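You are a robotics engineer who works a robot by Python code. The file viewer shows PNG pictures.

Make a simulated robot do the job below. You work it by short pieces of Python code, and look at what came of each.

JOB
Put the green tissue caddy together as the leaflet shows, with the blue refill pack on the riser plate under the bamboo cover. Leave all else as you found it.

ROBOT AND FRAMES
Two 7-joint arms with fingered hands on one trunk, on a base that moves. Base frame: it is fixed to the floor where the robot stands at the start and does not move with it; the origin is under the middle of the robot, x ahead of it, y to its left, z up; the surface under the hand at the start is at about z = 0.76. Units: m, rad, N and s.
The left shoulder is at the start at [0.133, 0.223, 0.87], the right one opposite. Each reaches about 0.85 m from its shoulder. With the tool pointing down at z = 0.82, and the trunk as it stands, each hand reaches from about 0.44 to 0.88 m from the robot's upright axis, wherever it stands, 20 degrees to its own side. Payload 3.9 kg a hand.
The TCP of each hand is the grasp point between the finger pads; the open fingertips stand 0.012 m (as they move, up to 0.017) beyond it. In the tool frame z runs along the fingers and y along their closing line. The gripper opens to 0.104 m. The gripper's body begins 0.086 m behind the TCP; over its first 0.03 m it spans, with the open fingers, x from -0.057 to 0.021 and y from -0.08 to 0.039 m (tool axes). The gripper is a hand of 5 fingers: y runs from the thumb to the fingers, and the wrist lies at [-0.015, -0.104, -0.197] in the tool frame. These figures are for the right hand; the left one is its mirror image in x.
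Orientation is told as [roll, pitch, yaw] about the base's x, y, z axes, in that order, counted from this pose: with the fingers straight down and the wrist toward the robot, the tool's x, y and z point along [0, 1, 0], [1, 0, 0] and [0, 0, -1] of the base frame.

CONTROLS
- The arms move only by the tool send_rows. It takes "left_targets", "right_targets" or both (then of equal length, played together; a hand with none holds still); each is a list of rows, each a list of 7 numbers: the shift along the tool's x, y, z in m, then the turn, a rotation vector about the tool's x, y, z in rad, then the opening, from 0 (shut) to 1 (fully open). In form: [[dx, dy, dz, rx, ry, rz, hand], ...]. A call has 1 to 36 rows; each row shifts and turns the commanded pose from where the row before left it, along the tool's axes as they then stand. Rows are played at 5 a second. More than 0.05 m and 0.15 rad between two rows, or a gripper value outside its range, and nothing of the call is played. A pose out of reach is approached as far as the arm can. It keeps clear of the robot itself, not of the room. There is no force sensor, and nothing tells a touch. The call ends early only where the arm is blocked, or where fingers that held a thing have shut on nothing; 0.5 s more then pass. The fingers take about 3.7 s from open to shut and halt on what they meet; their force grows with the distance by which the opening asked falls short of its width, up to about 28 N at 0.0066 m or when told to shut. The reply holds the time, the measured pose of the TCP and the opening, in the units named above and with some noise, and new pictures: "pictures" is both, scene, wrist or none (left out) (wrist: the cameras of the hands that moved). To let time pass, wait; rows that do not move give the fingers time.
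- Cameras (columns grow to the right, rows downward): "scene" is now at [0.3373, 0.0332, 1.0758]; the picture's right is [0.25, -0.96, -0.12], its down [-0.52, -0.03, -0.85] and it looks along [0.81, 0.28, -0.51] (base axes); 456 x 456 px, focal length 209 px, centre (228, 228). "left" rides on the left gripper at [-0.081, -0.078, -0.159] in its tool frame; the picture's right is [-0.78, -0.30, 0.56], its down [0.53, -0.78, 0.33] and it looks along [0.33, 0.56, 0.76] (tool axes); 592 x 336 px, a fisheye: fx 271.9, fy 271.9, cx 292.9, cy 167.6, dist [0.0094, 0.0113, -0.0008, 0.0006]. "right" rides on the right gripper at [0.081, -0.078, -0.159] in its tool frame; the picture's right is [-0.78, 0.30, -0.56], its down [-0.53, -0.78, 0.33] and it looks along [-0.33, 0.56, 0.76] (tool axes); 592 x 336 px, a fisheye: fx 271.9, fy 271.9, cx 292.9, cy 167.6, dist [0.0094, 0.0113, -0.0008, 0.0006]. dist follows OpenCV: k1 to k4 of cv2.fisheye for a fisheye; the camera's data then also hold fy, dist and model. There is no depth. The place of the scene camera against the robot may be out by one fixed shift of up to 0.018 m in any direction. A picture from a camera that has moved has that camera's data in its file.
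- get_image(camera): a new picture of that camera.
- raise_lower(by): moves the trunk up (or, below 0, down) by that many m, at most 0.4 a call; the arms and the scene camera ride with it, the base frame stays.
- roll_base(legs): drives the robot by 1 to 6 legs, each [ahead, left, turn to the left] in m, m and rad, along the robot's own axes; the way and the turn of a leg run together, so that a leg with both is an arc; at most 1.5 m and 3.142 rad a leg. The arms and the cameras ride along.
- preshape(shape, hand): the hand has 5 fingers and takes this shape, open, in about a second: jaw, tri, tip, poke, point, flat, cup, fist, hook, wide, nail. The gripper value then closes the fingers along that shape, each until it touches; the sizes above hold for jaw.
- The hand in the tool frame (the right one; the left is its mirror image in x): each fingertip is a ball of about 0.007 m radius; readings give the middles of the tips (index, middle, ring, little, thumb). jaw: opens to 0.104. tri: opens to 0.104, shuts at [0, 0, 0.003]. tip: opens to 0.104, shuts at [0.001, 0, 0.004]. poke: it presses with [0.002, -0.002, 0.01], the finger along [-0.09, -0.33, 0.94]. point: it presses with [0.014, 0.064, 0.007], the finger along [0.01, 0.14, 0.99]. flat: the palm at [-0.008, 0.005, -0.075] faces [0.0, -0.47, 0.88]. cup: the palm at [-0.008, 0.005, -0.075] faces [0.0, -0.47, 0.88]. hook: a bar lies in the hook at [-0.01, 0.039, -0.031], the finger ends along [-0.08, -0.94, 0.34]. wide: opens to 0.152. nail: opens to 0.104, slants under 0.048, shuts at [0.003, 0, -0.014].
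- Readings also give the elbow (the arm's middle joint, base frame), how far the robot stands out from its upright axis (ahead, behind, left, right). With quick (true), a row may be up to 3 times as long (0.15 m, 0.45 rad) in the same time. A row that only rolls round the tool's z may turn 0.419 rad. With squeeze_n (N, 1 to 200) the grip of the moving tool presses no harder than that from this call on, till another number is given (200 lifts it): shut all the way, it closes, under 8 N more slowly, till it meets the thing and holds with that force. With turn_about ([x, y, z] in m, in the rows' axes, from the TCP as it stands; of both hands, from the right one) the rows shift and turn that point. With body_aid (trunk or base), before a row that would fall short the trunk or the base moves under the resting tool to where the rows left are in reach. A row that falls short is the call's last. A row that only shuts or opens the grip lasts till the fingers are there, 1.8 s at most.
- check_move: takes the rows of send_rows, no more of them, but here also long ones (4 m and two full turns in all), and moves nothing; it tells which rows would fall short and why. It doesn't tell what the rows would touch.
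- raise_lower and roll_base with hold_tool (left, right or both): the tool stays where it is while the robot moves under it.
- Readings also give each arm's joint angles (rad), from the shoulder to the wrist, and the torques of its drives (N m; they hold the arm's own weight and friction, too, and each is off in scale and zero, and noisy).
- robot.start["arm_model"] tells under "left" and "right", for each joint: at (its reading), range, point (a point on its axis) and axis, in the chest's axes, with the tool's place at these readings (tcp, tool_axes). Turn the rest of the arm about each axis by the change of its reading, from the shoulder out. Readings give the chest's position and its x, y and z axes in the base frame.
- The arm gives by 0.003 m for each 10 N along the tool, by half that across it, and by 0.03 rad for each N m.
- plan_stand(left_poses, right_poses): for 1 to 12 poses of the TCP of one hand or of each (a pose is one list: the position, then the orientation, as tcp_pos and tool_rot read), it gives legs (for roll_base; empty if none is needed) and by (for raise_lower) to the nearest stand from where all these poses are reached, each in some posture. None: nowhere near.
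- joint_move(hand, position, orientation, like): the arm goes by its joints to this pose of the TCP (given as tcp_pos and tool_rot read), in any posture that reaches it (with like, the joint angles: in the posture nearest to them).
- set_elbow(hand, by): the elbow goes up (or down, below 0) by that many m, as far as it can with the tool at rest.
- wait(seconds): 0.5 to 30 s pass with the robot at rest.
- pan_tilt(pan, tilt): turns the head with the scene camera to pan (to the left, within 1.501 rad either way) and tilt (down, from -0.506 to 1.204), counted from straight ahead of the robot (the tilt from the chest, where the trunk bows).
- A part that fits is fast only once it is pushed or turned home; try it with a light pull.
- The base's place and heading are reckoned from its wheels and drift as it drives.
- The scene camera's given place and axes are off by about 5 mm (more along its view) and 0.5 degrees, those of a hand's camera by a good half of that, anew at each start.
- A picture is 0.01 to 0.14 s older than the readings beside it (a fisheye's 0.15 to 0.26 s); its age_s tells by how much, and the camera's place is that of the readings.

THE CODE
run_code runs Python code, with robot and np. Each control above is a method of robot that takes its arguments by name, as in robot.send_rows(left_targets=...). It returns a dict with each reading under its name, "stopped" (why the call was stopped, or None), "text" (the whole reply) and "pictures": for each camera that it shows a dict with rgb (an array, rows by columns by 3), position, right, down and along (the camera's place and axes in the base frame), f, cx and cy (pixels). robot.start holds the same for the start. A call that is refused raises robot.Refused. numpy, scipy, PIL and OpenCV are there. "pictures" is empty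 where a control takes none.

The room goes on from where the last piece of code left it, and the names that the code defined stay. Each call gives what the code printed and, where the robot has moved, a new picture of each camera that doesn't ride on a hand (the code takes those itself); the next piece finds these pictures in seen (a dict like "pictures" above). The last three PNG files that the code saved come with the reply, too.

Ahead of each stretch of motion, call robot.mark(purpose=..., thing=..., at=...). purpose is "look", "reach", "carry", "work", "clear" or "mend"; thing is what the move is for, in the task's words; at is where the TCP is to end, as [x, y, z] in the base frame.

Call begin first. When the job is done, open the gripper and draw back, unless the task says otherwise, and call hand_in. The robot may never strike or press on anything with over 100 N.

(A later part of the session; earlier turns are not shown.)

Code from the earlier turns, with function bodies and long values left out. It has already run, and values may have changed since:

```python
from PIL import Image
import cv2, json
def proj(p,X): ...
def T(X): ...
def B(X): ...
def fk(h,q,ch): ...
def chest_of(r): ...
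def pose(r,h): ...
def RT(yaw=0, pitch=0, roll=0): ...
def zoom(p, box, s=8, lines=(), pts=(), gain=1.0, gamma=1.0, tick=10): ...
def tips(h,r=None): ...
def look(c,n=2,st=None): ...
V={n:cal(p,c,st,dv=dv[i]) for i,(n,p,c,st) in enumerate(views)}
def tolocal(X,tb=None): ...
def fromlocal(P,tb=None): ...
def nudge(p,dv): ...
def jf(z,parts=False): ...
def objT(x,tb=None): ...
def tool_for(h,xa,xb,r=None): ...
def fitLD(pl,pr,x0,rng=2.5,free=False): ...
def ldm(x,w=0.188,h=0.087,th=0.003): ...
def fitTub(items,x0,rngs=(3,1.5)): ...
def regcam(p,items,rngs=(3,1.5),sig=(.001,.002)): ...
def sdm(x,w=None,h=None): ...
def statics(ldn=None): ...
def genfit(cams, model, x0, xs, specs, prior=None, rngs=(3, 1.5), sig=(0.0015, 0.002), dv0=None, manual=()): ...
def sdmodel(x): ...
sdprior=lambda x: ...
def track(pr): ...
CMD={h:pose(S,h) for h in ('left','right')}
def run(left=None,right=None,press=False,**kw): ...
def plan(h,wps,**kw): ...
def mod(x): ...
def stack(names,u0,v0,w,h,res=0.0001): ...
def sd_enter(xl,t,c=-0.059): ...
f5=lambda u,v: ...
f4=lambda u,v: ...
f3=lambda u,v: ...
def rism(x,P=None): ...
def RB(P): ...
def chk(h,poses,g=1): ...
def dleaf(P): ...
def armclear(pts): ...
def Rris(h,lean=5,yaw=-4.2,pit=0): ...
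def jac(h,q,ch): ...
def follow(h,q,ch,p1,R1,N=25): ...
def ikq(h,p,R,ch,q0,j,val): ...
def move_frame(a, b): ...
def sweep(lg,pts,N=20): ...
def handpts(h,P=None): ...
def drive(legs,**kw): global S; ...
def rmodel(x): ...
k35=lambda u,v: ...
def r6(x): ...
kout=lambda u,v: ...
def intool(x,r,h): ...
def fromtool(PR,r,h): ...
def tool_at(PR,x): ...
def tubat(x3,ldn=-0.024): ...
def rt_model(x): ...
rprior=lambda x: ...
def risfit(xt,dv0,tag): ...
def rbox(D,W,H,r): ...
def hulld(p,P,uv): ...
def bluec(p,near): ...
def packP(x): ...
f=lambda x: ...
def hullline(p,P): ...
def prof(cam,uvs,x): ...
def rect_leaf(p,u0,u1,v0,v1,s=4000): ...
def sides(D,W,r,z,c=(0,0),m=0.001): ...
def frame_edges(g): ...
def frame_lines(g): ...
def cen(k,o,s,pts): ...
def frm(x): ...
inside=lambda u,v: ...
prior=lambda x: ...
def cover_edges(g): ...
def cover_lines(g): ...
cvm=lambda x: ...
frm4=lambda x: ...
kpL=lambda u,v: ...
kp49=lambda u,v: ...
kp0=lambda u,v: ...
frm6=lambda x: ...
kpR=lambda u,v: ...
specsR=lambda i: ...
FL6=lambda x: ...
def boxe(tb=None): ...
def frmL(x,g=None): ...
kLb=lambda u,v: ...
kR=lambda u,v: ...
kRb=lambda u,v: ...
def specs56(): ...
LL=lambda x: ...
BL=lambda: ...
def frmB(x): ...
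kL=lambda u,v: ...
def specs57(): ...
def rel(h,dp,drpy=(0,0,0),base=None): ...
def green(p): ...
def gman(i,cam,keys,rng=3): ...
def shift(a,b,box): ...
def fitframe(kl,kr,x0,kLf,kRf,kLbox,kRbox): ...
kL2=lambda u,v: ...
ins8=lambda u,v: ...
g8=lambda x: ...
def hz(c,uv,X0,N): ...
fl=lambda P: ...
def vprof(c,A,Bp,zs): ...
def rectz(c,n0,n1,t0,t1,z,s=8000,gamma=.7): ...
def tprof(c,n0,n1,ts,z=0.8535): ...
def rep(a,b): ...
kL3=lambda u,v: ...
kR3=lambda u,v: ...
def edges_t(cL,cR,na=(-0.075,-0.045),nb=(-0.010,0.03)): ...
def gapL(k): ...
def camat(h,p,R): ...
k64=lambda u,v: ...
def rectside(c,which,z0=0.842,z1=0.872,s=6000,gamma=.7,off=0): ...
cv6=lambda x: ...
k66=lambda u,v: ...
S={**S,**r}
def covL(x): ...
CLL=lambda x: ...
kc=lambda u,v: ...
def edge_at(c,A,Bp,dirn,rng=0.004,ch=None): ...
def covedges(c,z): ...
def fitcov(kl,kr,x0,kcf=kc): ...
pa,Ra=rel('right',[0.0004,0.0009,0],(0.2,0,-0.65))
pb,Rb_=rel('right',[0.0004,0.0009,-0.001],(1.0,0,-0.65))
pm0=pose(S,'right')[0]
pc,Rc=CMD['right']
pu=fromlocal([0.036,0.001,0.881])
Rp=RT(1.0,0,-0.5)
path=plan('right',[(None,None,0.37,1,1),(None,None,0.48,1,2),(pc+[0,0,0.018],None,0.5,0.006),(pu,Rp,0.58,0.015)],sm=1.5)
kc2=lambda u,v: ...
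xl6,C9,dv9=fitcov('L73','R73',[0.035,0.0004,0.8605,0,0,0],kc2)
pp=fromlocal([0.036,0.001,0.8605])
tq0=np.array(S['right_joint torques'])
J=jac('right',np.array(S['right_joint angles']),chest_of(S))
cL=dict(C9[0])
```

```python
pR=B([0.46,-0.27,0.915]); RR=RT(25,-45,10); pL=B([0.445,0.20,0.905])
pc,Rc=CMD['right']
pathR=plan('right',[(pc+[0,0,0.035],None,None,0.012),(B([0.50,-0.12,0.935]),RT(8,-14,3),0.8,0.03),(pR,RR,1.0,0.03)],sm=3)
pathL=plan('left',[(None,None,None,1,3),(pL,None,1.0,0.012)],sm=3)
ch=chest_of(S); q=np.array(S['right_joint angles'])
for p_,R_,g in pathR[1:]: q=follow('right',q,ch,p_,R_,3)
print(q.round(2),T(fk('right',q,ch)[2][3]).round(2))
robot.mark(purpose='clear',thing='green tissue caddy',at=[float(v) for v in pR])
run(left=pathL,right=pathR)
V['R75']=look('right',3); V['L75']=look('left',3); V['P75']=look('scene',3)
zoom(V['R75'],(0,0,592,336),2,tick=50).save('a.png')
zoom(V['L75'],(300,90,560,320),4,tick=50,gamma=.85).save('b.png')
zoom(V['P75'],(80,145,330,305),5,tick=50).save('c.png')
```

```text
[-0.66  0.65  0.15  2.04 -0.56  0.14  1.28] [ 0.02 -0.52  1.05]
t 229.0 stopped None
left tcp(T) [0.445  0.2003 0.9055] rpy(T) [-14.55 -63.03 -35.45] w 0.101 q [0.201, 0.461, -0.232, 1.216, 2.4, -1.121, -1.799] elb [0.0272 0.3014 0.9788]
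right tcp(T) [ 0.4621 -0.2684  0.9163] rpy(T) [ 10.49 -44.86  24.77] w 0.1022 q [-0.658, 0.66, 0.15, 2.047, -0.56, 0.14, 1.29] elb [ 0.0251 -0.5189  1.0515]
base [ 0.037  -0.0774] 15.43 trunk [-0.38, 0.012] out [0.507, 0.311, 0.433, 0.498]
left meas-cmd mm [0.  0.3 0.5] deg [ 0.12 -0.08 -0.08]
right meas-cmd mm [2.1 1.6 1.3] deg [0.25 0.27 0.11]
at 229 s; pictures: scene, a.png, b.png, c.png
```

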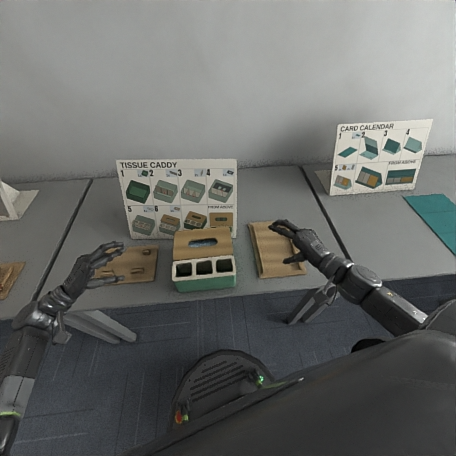

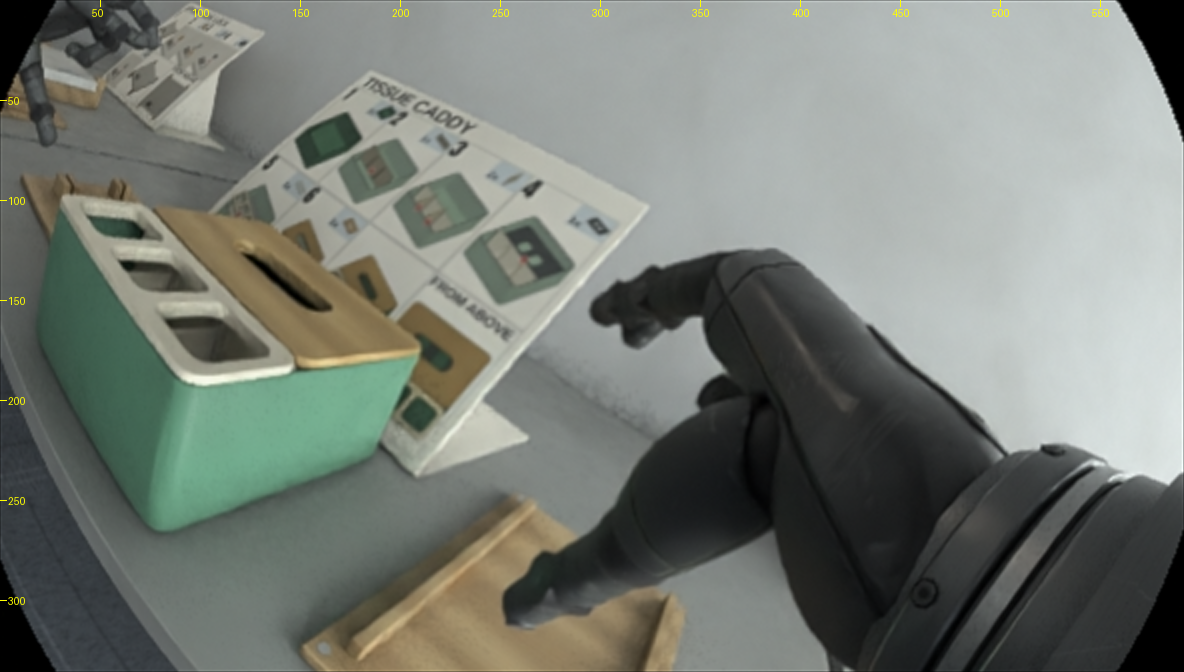

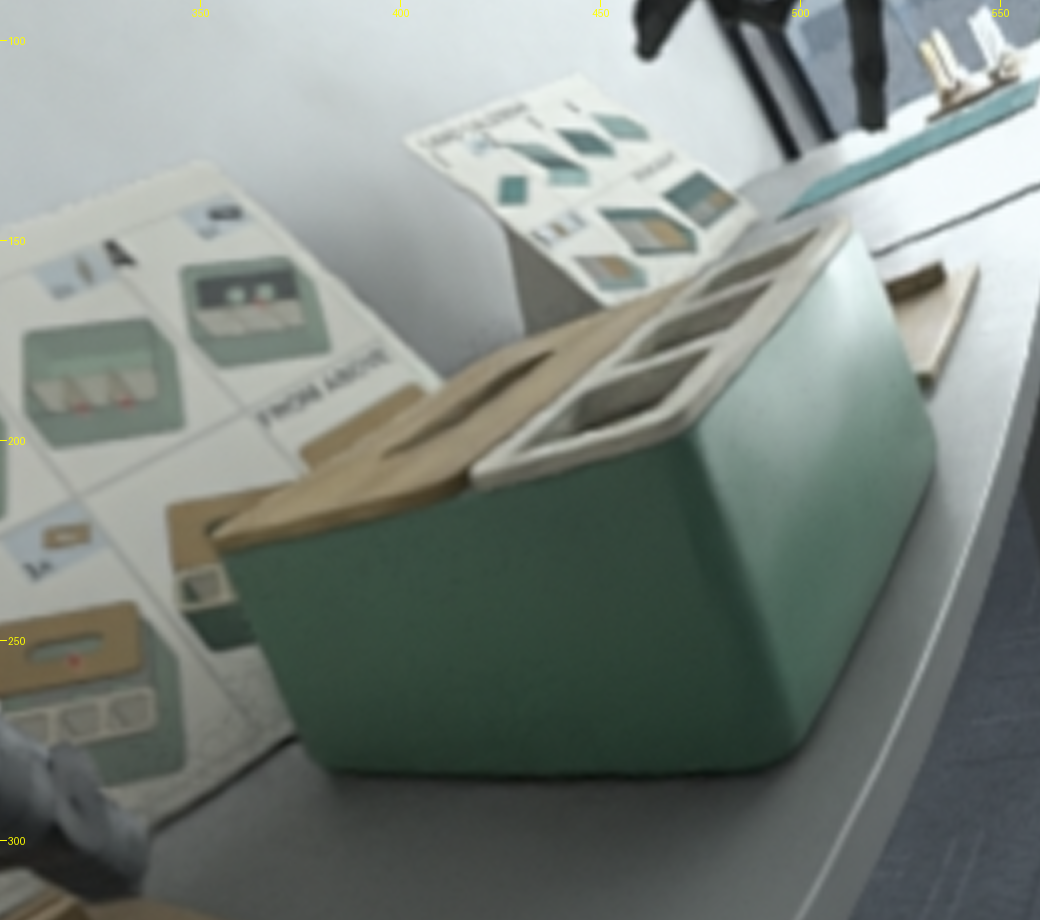

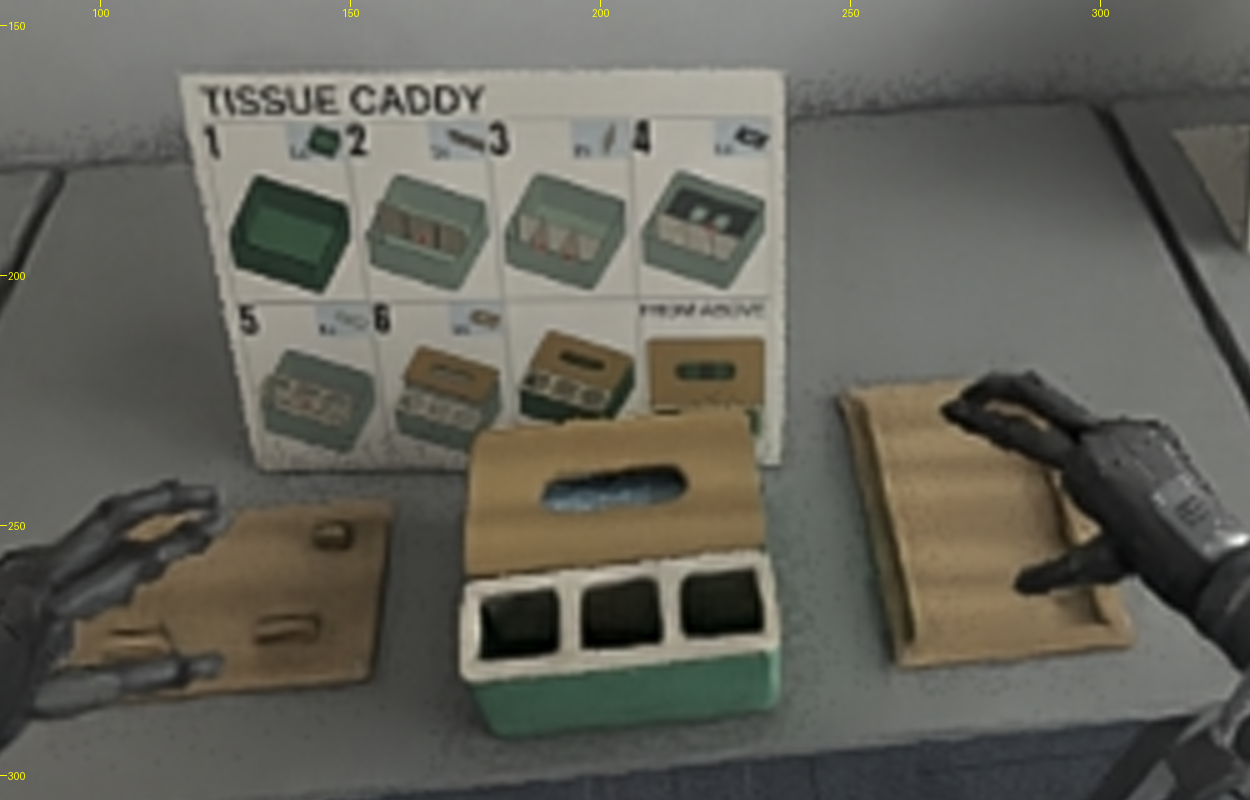

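```python
c=V['R75']
def rectplane(c,which,z0=0.842,z1=0.872,s=6000):
    A,Z=np.meshgrid(np.arange(-0.105,0.105,1/s),np.arange(z1,z0,-1/s))
    P=np.c_[A.ravel(),np.full(A.size,-0.0973),Z.ravel()] if which=='r' else np.c_[np.full(A.size,-0.0948),-A.ravel(),Z.ravel()]
    uv=proj(c,fromlocal(P)).astype(np.float32)-.5
    return np.clip(cv2.remap(c['img'].astype(np.float32),uv[:,0].reshape(A.shape),uv[:,1].reshape(A.shape),cv2.INTER_CUBIC),0,255).astype(np.uint8)
Image.fromarray(np.vstack([rectplane(c,'r'),rectplane(c,'f')])).save('a.png')
zoom(c,(60,140,220,215),8,tick=20).save('b.png')
```

```text
at 229 s; pictures: a.png, b.png
```

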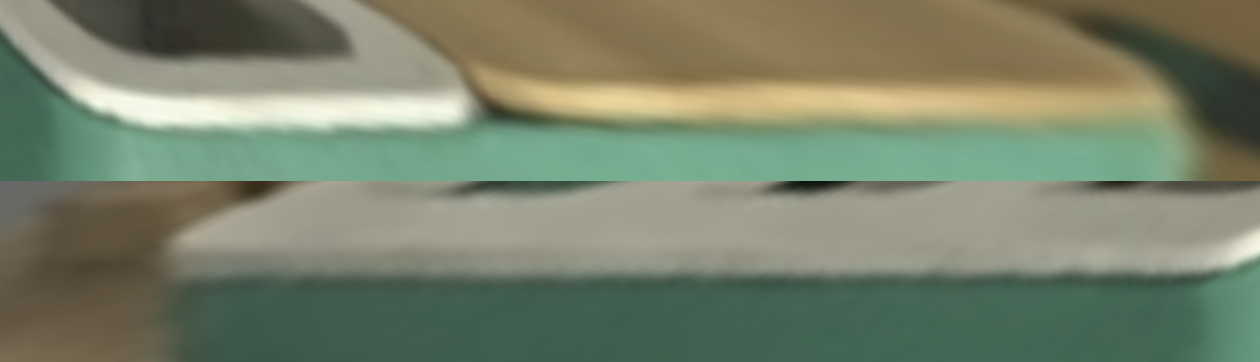

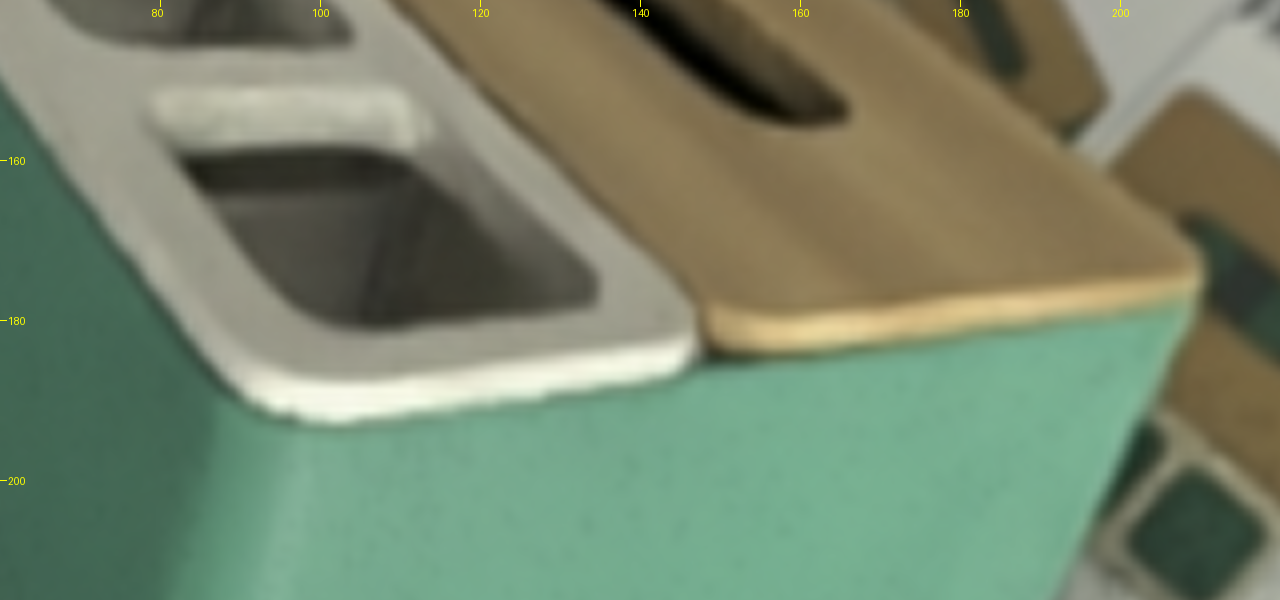

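```python
zs=np.arange(0.864,0.848,-0.0005); print(((zs-0.8535)*1000).round(1))
def zprof(c,n0,n1,t): return vprof(c,fromlocal([n0,t,0]),fromlocal([n1,t,0]),zs)
for n0 in (-0.075,-0.052,-0.005,0.02,0.045,0.065):
    pr=zprof(V['R75'],n0,n0+0.012,-0.0973); print('R',n0,pr[:,0].round(0).astype(int).tolist()); print('   G',pr[:,1].round(0).astype(int).tolist())
for n0 in (-0.075,-0.052,-0.005,0.02,0.045,0.065):
    pr=zprof(V['L75'],n0,n0+0.012,0.0973); print('L',n0,pr[:,0].round(0).astype(int).tolist())
print(tolocal(V['R75']['position']),tolocal(V['L75']['position']))
cR=nudge(V['R73'],dv9[6:])
rectz(cR,-0.06,0.03,-0.11,0.11,0.859,s=5500).save('a.png')
rectz(V['R75'],-0.10,0.10,-0.11,0.11,0.859,s=4500).save('b.png')
```

```text
[10.5 10.   9.5  9.   8.5  8.   7.5  7.   6.5  6.   5.5  5.   4.5  4.   3.5  3.   2.5  2.   1.5  1.   0.5  0.  -0.5 -1.  -1.5 -2.  -2.5 -3.  -3.5 -4.  -4.5 -5.  -5.5]
R -0.075 [60, 69, 83, 102, 121, 139, 151, 156, 158, 158, 158, 158, 157, 159, 163, 175, 192, 210, 226, 235, 240, 241, 240, 236, 225, 206, 179, 153, 134, 121, 117, 116, 116]
   G [59, 68, 82, 101, 121, 138, 150, 155, 157, 158, 158, 158, 157, 159, 164, 175, 192, 211, 226, 236, 241, 243, 244, 243, 236, 221, 200, 180, 167, 159, 158, 161, 163]
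R -0.052 [126, 128, 132, 138, 146, 151, 154, 156, 156, 156, 156, 156, 158, 162, 172, 186, 202, 217, 229, 237, 241, 241, 238, 230, 217, 198, 174, 149, 129, 117, 114, 113, 114]
   G [125, 127, 131, 138, 145, 151, 154, 156, 156, 156, 156, 156, 158, 162, 172, 186, 202, 217, 229, 238, 243, 244, 243, 237, 228, 214, 195, 176, 161, 155, 156, 159, 162]
R -0.005 [133, 133, 134, 136, 137, 137, 138, 138, 139, 141, 147, 157, 171, 188, 203, 214, 223, 227, 228, 224, 216, 203, 187, 166, 143, 123, 112, 108, 110, 113, 116, 118, 119]
   G [114, 115, 116, 117, 118, 118, 119, 119, 120, 122, 127, 136, 150, 166, 180, 192, 200, 206, 207, 206, 201, 192, 181, 166, 151, 139, 135, 139, 147, 155, 163, 168, 171]
R 0.02 [143, 143, 142, 142, 141, 140, 140, 139, 140, 144, 150, 161, 177, 192, 203, 211, 215, 216, 215, 210, 203, 194, 184, 172, 158, 144, 132, 124, 118, 116, 115, 115, 115]
   G [125, 125, 124, 124, 123, 122, 121, 120, 120, 124, 129, 140, 155, 169, 179, 187, 191, 193, 192, 190, 186, 180, 175, 169, 162, 155, 151, 149, 151, 154, 158, 162, 166]
R 0.045 [133, 133, 133, 133, 133, 133, 134, 136, 138, 142, 148, 155, 165, 177, 189, 199, 206, 212, 213, 210, 205, 196, 185, 173, 161, 149, 138, 130, 125, 122, 121, 121, 120]
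   G [114, 114, 115, 115, 115, 115, 116, 117, 119, 122, 127, 133, 142, 154, 165, 175, 182, 188, 190, 190, 188, 183, 177, 171, 166, 160, 157, 156, 157, 160, 163, 167, 170]
R 0.065 [139, 139, 138, 138, 137, 136, 136, 136, 137, 139, 143, 148, 156, 165, 175, 183, 188, 192, 194, 192, 189, 184, 176, 168, 159, 151, 143, 137, 132, 128, 125, 124, 122]
   G [121, 121, 120, 119, 118, 117, 116, 116, 117, 119, 123, 127, 134, 143, 152, 160, 165, 170, 173, 173, 173, 171, 168, 165, 162, 161, 160, 160, 161, 163, 166, 169, 171]
L -0.075 [74, 69, 63, 62, 72, 95, 126, 152, 164, 162, 148, 128, 109, 95, 89, 87, 87, 85, 80, 70, 58, 48, 42, 40, 41, 41, 42, 41, 41, 41, 41, 41, 41]
L -0.052 [150, 154, 154, 152, 150, 149, 151, 153, 152, 148, 138, 123, 107, 94, 85, 81, 79, 78, 75, 70, 62, 54, 47, 43, 42, 42, 42, 43, 42, 42, 42, 42, 42]
L -0.005 [131, 132, 134, 135, 137, 138, 138, 135, 129, 119, 107, 95, 86, 79, 75, 72, 70, 68, 65, 61, 56, 52, 48, 46, 46, 46, 46, 45, 45, 45, 45, 45, 45]
L 0.02 [140, 140, 140, 140, 139, 138, 136, 132, 126, 116, 105, 95, 87, 80, 77, 75, 73, 71, 68, 64, 59, 53, 49, 46, 45, 46, 46, 47, 47, 47, 47, 47, 47]
L 0.045 [135, 135, 136, 137, 138, 138, 138, 136, 131, 124, 116, 106, 96, 89, 83, 79, 76, 73, 69, 65, 60, 55, 51, 48, 47, 47, 47, 48, 48, 48, 48, 48, 48]
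L 0.065 [109, 115, 121, 125, 128, 128, 127, 123, 117, 109, 101, 93, 86, 81, 78, 76, 74, 72, 69, 64, 59, 55, 51, 49, 47, 47, 47, 48, 48, 49, 49, 49, 49]
[-0.2181 -0.2566  0.9821] [-0.2188  0.3184  0.9183]
at 229 s; pictures: a.png, b.png
```

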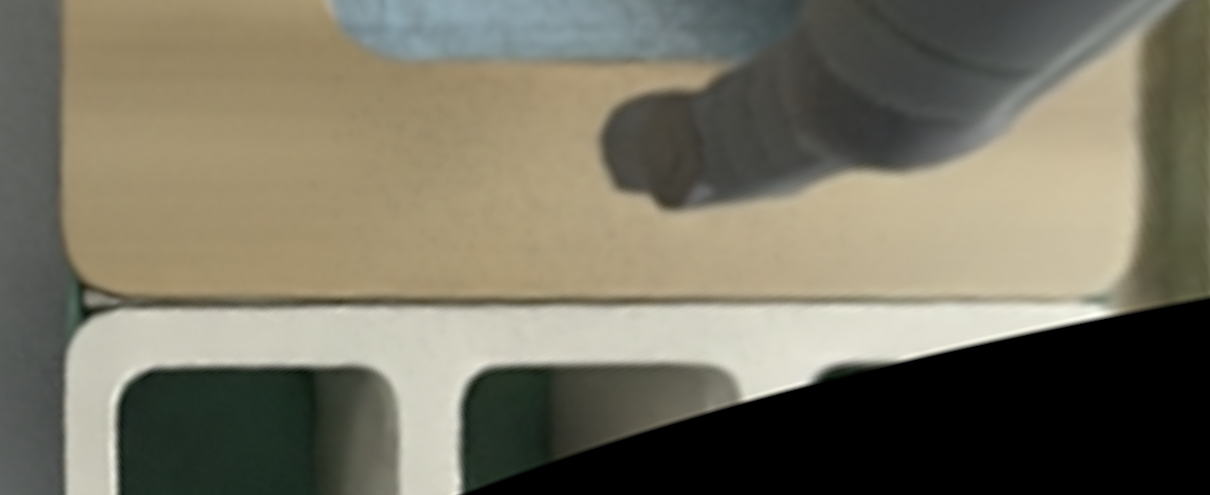

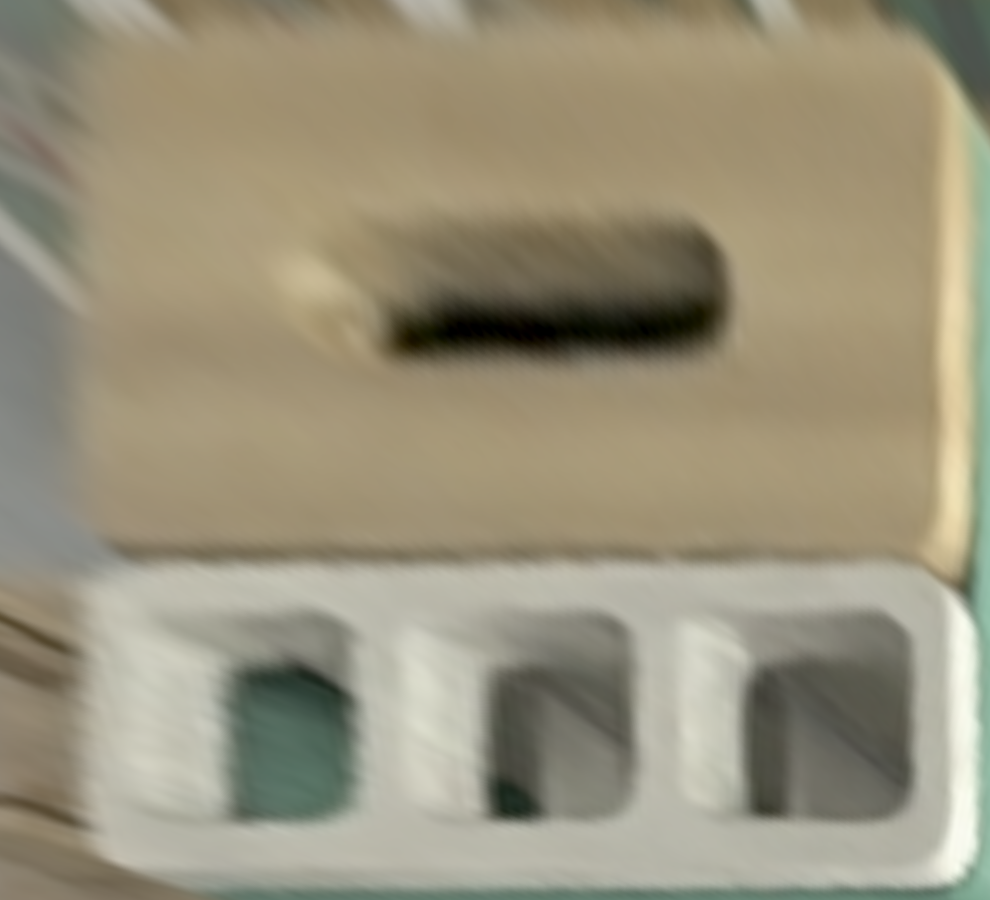

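Request:
hand_in()

```text
Handed in.
```

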